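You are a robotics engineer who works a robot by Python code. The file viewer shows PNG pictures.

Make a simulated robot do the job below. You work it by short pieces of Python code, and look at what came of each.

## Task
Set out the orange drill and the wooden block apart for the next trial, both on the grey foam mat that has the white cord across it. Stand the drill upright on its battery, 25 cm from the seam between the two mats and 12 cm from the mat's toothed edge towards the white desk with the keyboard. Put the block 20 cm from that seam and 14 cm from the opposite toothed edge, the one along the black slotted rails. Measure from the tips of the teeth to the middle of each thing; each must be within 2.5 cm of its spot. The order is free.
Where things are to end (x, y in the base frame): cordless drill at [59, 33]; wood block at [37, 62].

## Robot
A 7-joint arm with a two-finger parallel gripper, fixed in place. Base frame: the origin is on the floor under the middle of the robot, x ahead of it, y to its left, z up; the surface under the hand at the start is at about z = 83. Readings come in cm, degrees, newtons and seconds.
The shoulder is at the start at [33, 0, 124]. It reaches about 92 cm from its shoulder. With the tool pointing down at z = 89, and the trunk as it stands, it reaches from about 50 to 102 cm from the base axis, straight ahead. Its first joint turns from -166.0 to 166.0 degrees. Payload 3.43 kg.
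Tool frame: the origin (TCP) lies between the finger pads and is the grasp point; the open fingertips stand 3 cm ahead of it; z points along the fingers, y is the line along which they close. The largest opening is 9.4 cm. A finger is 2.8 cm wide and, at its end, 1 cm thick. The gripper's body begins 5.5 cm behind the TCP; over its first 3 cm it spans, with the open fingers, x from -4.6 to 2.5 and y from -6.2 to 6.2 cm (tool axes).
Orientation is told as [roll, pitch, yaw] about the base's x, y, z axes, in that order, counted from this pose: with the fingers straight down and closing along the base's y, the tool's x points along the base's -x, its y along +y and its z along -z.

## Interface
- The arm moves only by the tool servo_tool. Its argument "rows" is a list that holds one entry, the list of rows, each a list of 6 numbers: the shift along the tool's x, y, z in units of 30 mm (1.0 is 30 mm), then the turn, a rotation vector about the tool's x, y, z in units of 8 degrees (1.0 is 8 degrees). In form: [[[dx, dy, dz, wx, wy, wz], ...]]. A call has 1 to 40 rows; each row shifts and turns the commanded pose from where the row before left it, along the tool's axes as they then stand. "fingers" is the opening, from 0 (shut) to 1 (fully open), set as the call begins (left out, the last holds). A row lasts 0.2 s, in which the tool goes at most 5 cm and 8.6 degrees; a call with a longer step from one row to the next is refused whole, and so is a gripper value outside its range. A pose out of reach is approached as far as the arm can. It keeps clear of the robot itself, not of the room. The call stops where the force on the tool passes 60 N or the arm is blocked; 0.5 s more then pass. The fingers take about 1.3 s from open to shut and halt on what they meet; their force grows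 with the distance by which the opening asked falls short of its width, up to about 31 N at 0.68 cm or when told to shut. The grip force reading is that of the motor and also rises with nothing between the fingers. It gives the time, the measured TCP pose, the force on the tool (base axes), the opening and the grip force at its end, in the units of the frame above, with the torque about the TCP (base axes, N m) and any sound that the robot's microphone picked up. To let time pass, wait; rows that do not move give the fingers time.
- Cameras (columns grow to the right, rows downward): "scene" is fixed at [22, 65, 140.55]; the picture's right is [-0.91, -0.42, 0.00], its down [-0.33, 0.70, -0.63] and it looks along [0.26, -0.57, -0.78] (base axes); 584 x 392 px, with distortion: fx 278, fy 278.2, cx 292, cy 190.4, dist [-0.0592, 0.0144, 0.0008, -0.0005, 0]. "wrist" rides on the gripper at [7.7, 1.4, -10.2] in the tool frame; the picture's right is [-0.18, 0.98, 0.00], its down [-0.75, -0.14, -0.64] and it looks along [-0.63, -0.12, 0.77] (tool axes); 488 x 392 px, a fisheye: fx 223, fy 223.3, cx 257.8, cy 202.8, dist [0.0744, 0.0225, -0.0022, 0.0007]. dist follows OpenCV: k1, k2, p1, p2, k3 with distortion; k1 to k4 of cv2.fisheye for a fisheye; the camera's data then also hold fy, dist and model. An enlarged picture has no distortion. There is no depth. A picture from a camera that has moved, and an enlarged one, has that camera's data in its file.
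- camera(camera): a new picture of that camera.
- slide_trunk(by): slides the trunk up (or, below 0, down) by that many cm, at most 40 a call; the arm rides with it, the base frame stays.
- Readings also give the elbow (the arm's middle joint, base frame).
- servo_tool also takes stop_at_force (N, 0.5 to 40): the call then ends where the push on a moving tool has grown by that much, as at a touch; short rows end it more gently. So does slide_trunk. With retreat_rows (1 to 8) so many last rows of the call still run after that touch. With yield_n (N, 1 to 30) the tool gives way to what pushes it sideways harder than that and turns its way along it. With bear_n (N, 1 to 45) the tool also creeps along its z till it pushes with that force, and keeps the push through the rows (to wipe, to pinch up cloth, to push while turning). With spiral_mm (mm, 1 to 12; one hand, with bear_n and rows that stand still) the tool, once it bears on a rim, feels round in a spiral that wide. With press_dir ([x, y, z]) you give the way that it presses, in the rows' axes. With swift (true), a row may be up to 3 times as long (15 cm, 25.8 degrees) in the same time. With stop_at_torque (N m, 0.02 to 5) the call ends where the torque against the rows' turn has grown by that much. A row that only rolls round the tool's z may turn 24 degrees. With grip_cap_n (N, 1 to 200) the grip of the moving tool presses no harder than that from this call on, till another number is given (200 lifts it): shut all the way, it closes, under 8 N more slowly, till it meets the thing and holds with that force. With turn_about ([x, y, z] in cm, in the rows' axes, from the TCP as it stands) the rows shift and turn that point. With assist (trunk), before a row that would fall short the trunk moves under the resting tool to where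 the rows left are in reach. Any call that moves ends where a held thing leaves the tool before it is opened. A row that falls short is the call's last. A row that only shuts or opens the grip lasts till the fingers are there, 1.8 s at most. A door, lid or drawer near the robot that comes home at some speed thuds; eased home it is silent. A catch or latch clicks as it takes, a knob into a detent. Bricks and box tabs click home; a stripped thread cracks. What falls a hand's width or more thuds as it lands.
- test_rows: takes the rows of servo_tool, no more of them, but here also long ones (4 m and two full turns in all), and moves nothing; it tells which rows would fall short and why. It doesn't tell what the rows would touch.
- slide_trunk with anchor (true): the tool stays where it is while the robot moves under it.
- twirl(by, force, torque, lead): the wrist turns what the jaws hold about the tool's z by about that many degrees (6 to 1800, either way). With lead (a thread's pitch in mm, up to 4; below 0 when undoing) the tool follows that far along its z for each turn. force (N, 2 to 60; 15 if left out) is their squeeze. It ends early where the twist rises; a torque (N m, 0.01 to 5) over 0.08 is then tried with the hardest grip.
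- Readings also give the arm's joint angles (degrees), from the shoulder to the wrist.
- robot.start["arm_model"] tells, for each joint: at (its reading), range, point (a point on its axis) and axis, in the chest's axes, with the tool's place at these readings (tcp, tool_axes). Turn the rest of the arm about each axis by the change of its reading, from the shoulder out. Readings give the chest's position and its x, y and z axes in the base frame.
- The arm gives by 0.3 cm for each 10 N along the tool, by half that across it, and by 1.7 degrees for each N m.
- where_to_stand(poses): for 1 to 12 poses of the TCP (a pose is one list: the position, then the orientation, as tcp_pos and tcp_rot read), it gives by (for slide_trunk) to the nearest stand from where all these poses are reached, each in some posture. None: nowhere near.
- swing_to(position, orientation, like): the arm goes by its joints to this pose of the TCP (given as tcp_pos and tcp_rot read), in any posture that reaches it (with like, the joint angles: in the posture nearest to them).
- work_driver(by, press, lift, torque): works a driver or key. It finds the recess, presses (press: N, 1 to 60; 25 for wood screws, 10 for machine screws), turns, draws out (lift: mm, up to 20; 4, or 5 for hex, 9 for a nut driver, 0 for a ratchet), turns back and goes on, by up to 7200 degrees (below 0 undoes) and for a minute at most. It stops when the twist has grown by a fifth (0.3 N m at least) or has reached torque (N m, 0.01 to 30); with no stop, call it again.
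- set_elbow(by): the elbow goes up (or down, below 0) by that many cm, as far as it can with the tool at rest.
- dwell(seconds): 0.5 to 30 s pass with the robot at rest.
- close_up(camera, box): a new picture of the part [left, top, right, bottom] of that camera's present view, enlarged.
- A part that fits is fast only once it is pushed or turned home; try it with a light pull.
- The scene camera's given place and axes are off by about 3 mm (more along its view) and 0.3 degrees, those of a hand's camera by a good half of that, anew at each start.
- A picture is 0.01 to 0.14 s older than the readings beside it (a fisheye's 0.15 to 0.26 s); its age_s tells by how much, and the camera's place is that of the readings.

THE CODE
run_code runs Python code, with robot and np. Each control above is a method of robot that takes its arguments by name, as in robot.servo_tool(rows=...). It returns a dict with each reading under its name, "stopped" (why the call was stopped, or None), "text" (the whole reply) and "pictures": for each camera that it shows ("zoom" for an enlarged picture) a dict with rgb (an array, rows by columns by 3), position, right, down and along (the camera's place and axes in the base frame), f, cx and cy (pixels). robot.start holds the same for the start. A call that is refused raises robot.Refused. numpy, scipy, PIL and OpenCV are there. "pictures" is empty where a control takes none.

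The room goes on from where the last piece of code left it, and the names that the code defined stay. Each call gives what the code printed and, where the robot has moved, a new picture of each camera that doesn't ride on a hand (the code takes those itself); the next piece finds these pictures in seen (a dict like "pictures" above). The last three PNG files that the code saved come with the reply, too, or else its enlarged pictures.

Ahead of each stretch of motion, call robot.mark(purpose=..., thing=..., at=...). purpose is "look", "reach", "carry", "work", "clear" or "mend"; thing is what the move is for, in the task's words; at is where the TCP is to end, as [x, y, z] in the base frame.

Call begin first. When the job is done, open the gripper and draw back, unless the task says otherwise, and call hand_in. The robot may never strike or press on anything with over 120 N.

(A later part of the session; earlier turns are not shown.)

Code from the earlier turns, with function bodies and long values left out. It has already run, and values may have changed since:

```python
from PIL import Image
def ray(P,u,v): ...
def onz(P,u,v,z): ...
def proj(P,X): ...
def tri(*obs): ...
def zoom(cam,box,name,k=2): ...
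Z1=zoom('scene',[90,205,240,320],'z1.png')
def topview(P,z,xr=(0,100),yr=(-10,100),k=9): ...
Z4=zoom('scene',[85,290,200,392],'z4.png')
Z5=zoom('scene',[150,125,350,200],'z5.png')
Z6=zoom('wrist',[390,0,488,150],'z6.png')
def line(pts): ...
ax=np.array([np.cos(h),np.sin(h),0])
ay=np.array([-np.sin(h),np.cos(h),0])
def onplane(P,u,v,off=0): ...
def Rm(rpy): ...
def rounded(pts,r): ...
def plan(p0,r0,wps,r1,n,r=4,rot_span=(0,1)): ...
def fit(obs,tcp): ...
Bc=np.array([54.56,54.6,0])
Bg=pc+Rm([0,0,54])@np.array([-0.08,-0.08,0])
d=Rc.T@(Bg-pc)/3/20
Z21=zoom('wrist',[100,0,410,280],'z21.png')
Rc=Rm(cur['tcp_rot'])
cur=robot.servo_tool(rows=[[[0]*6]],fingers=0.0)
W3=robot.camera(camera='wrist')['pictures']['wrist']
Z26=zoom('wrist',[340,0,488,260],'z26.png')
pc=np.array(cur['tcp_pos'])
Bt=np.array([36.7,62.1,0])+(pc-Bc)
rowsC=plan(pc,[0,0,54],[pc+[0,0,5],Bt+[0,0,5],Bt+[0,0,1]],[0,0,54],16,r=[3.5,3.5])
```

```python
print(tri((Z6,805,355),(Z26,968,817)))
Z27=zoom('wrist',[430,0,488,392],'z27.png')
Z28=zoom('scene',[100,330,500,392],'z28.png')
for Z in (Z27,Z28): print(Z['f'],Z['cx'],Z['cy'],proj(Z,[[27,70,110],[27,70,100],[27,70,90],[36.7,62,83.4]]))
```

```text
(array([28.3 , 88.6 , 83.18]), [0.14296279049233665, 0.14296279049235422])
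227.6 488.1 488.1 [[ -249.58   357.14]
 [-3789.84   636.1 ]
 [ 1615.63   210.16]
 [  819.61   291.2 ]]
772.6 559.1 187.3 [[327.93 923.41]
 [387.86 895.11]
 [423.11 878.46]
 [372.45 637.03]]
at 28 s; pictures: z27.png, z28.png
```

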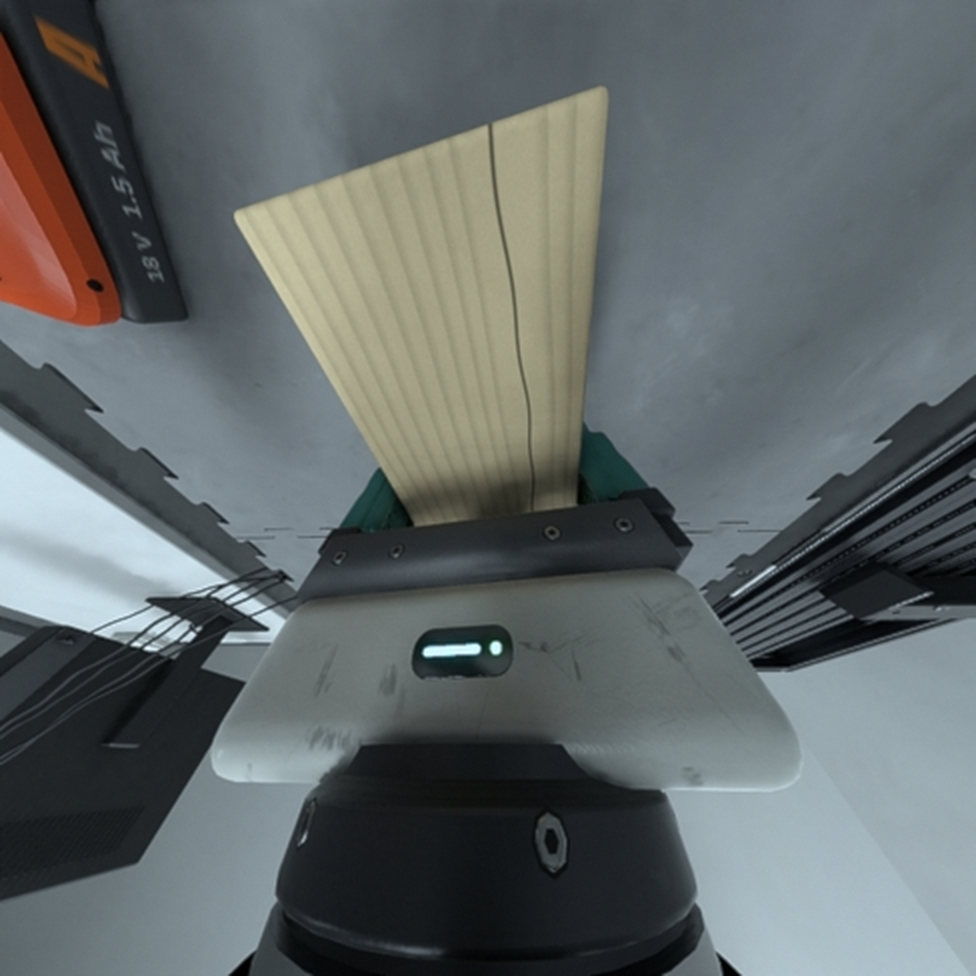

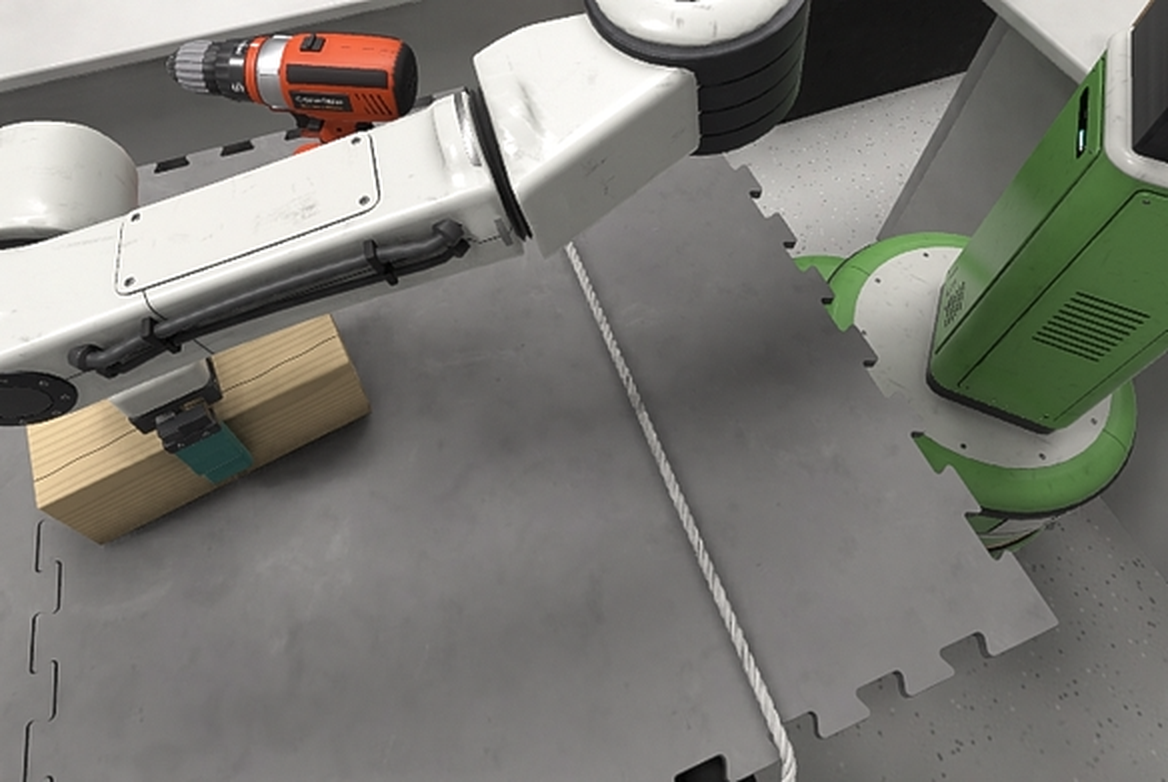

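```python
Bt=np.array([36.75,62.15,pc[2]])
robot.mark(purpose="carry",thing="wooden block",at=[float(v) for v in Bt])
rowsC=plan(pc,[0,0,54],[pc+[0,0,5],Bt+[0,0,5],Bt+[0,0,1.3]],[0,0,54],16,r=[3.5,3.3])
cur=robot.servo_tool(rows=[rowsC]); print(cur['text'])
Z29=zoom('wrist',[430,0,488,392],'z29.png')
```

```text
time_s: 31.3
tcp_pos: [36.73, 62.04, 90.58]
tcp_rot: [0.0, 0.2, 54.1]
wrist_force: [-0.9, -0.4, -7.8]
ft_torque: [0.02, -0.01, -0.04]
finger_gap: 8.93
grasp_force: 30.8
joint angles: [-116.5, 80.9, 96.8, 52.0, -86.9, -79.3, 9.5]
elbow: [19.88, 34.49, 117.44]
joints allow a turn about the tool's z of: [160.0, -180.0]
trunk travel left (down, up): [-43.5, 17.5]
chest position: [33.03, 0.11, 123.99]
chest axes: [[1.0, 0.0, -0.0001], [0.0, 1.0, -0.0003], [0.0001, 0.0003, 1.0]]
at 31 s; pictures: scene, z29.png
```

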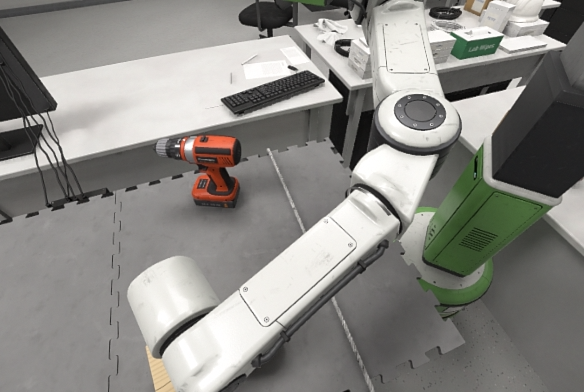

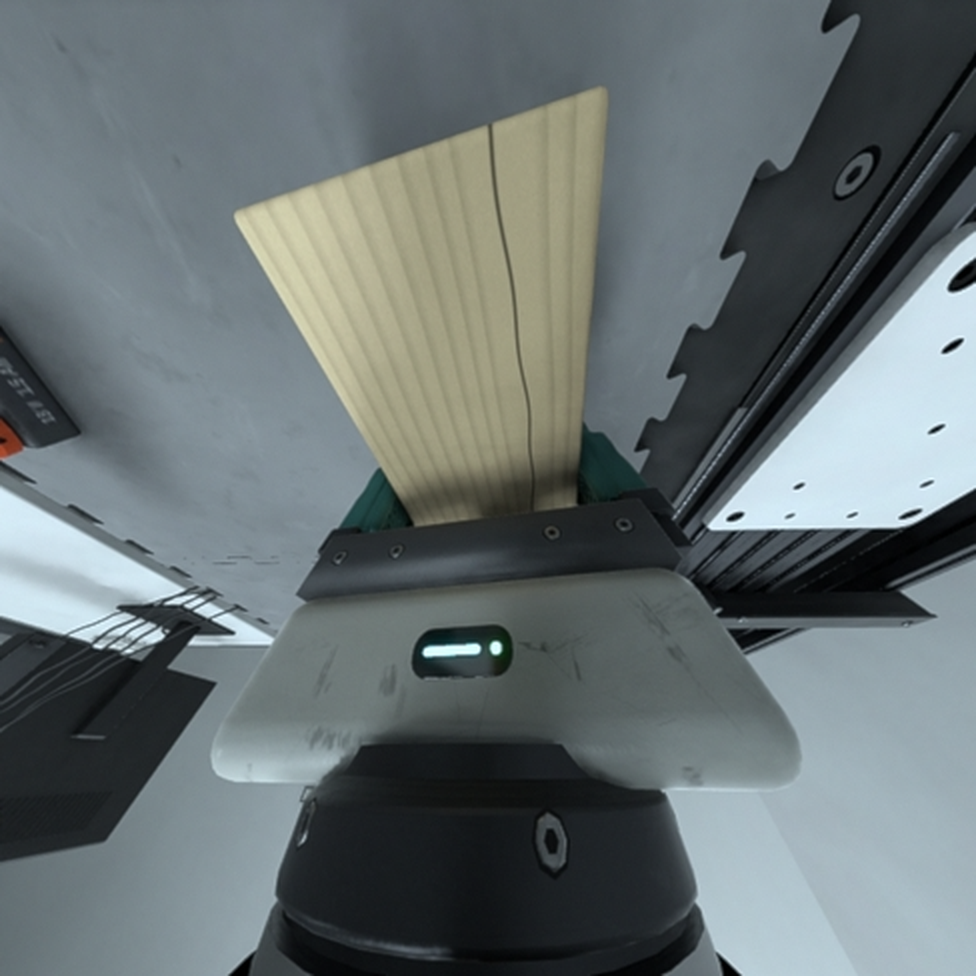

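```python
cur=robot.servo_tool(rows=[[[0,0,0.3/3,0,0,0]]*3+[[0,0,0.17/3,0,0,0]]*6],stop_at_force=6.0); print(cur['text'])
```

```text
time_s: 33.4
tcp_pos: [36.78, 62.13, 89.43]
tcp_rot: [0.0, 0.2, 54.1]
wrist_force: [0.6, -0.2, -8.0]
ft_torque: [0.0, 0.0, -0.01]
finger_gap: 8.93
grasp_force: 31.3
joint angles: [-115.9, 79.6, 96.7, 50.7, -86.1, -78.5, 10.0]
elbow: [20.4, 34.43, 116.74]
joints allow a turn about the tool's z of: [160.0, -180.0]
trunk travel left (down, up): [-43.4, 17.6]
chest position: [33.04, 0.11, 123.99]
chest axes: [[1.0, 0.0, -0.0001], [0.0, 1.0, -0.0003], [0.0001, 0.0003, 1.0]]
stopped in row 8: the force on the tool changed by as much as was asked; the commanded pose now lies on the row's line, as far along as the tool got
at 33 s; pictures: scene
```

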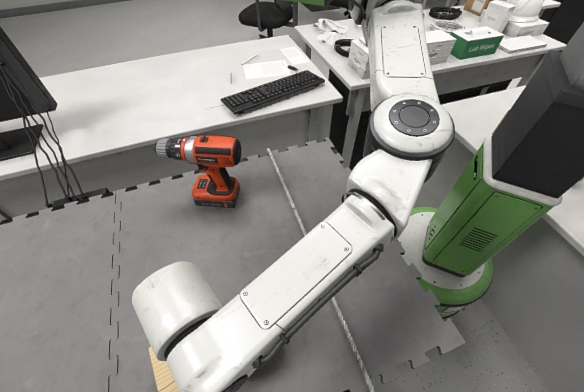

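```python
cur=robot.servo_tool(rows=[[[0,0,0.2/3,0,0,0]]]); print(cur['tcp_pos'],cur['wrist_force'])
pc=np.array(cur['tcp_pos']); End=pc+[0,0,18]
robot.mark(purpose="clear",thing="wooden block",at=[float(v) for v in End])
cur=robot.servo_tool(rows=[[[0]*6]],fingers=1.0); print(cur['text'])
if cur['finger_gap']>9.3 and np.linalg.norm(cur['wrist_force'])<2.5:
    cur=robot.servo_tool(rows=[plan(pc,[0,0,54],[End],[0,0,54],12)]); print(cur['text'])
Z30=zoom('wrist',[430,0,488,392],'z30.png')
Z31=zoom('scene',[130,110,280,225],'z31.png')
```

```text
[36.73, 62.12, 89.42] [-0.9, -1.8, -3.0]
time_s: 35.1
tcp_pos: [36.75, 62.18, 89.42]
tcp_rot: [0.0, 0.2, 54.1]
wrist_force: [-0.2, 0.3, 0.4]
mean force: [-0.11, -0.32, -1.98]
ft_torque: [0.02, 0.01, -0.01]
finger_gap: 9.39
grasp_force: 0.1
joint angles: [-115.8, 79.5, 96.5, 50.4, -85.9, -78.5, 10.2]
elbow: [20.5, 34.19, 116.7]
joints allow a turn about the tool's z of: [160.0, -180.0]
trunk travel left (down, up): [-43.5, 17.5]
chest position: [33.03, 0.1, 124.0]
chest axes: [[1.0, 0.0, -0.0001], [0.0, 1.0, -0.0002], [0.0001, 0.0002, 1.0]]
time_s: 37.8
tcp_pos: [36.79, 62.05, 107.11]
tcp_rot: [0.0, 0.2, 54.1]
wrist_force: [-0.3, 0.6, 0.9]
ft_torque: [0.0, -0.02, -0.02]
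finger_gap: 9.39
grasp_force: 0.0
joint angles: [-118.0, 93.6, 90.3, 56.1, -93.1, -92.0, 7.7]
elbow: [18.67, 34.76, 126.24]
joints allow a turn about the tool's z of: [160.0, -180.0]
trunk travel left (down, up): [-43.5, 17.5]
chest position: [32.89, 0.03, 123.99]
chest axes: [[1.0, 0.0, -0.0001], [0.0, 1.0, -0.0002], [0.0001, 0.0002, 1.0]]
at 38 s; pictures: scene, z30.png, z31.png
```

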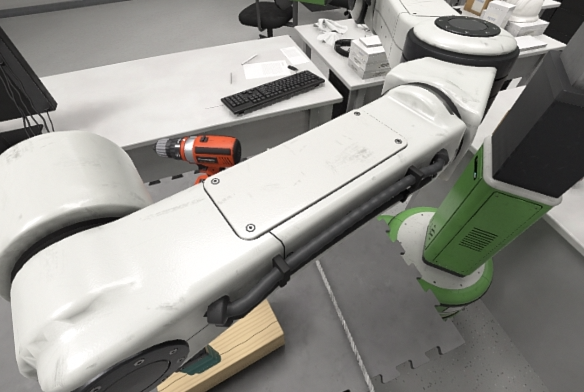

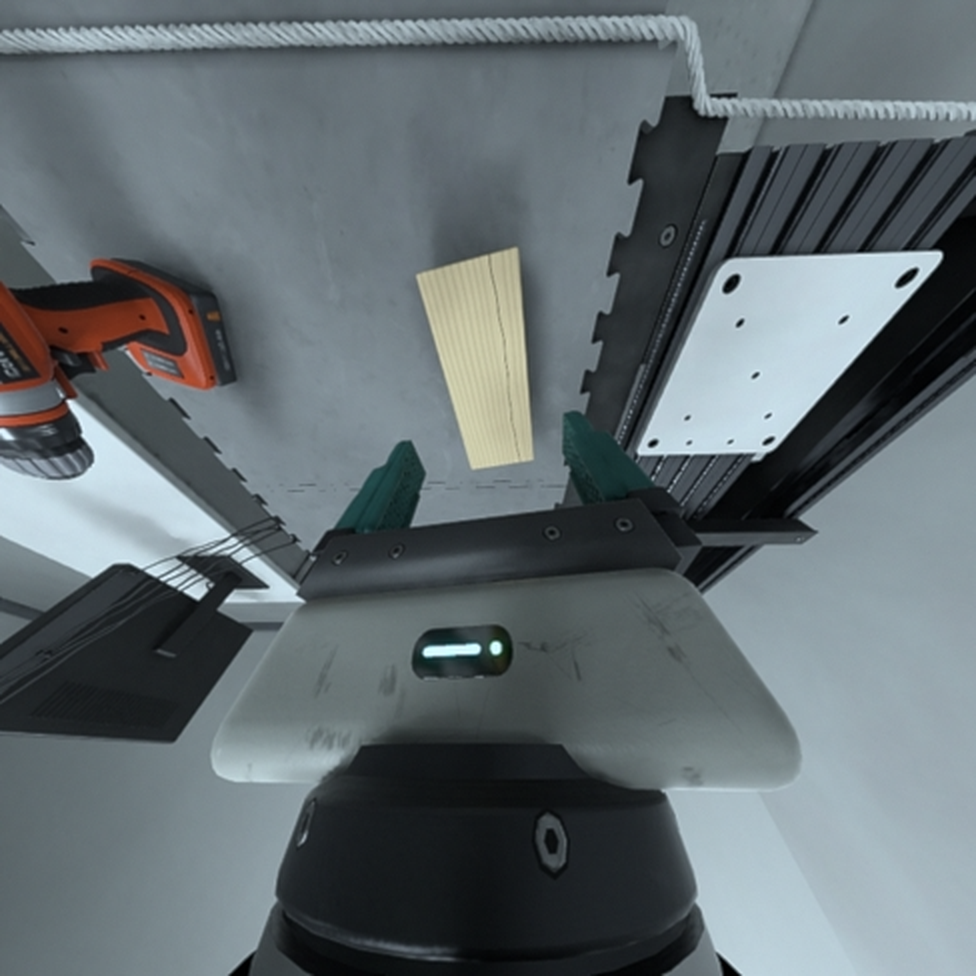

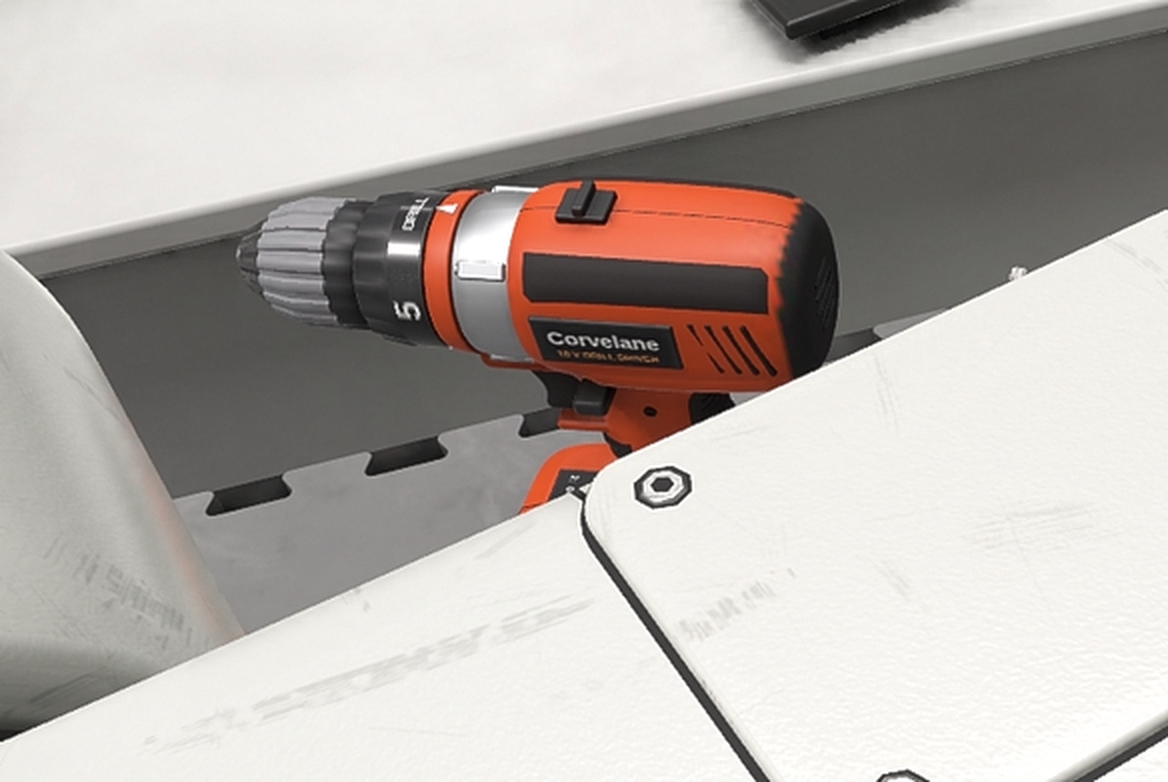

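```python
cb=np.mean([onz(Z30,*p,91.6) for p in[(416,274),(518,247),(533,460),(471,470)]],0)
bF=onz(Z30,236,379,83.35); bR=onz(Z30,217,296,83.35)
cd=(bF+bR)/2-3.3*ay
X,e=tri((Z31,651,411),(Z30,63,330)); print('screw',X,e)
print('block',cb,'batt',bF,bR,cd,'bbox mid',cd+1.3*ax, 'head', onz(Z31,439,208,102.55)-2.1*ax)
zm=83.35
inner=line([onz(Z4,*p,zm) for p in[(413,260),(409,350),(403,510),(398,630)]]+[onz(Z1,*p,zm) for p in[(290,150),(286,290)]])
outer=line([onz(Z4,*p,zm) for p in[(359,160),(354,250),(346,400),(340,510),(330,670),(324,770)]]+[onz(Z1,*p,zm) for p in[(244,220)]])
desk=line([onz(Z5,*p,zm) for p in[(100,481),(230,450),(355,418),(480,387),(830,299),(940,272)]])
rail=line([onz(Z6,*p,zm) for p in[(341,90),(406,240),(460,370),(507,472),(547,566),(597,682),(632,775)]])
for n,Ln in dict(inner=inner,outer=outer,desk=desk,rail=rail).items():
    print(n,[round(float(abs((p[:2]-Ln[0])@Ln[2])),1) for p in(cd,cd+1.3*ax,cb)])
```

```text
screw [55.38 34.04 95.91] [0.10580108630052358, 0.10580108630052514]
block [36.57 61.8  91.6 ] batt [61.53 37.13 83.35] [52.34 34.   83.35] [58.05 32.46 83.35] bbox mid [59.28 32.9  83.35] head [ 59.51  33.57 102.55]
inner [24.9, 23.7, 19.4]
outer [26.4, 25.2, 20.9]
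desk [11.4, 10.9, 47.4]
rail [50.6, 51.2, 14.7]
at 38 s; pictures: none, as the robot has not moved
```

Request:
hand_in()

```text
Handed in.
```

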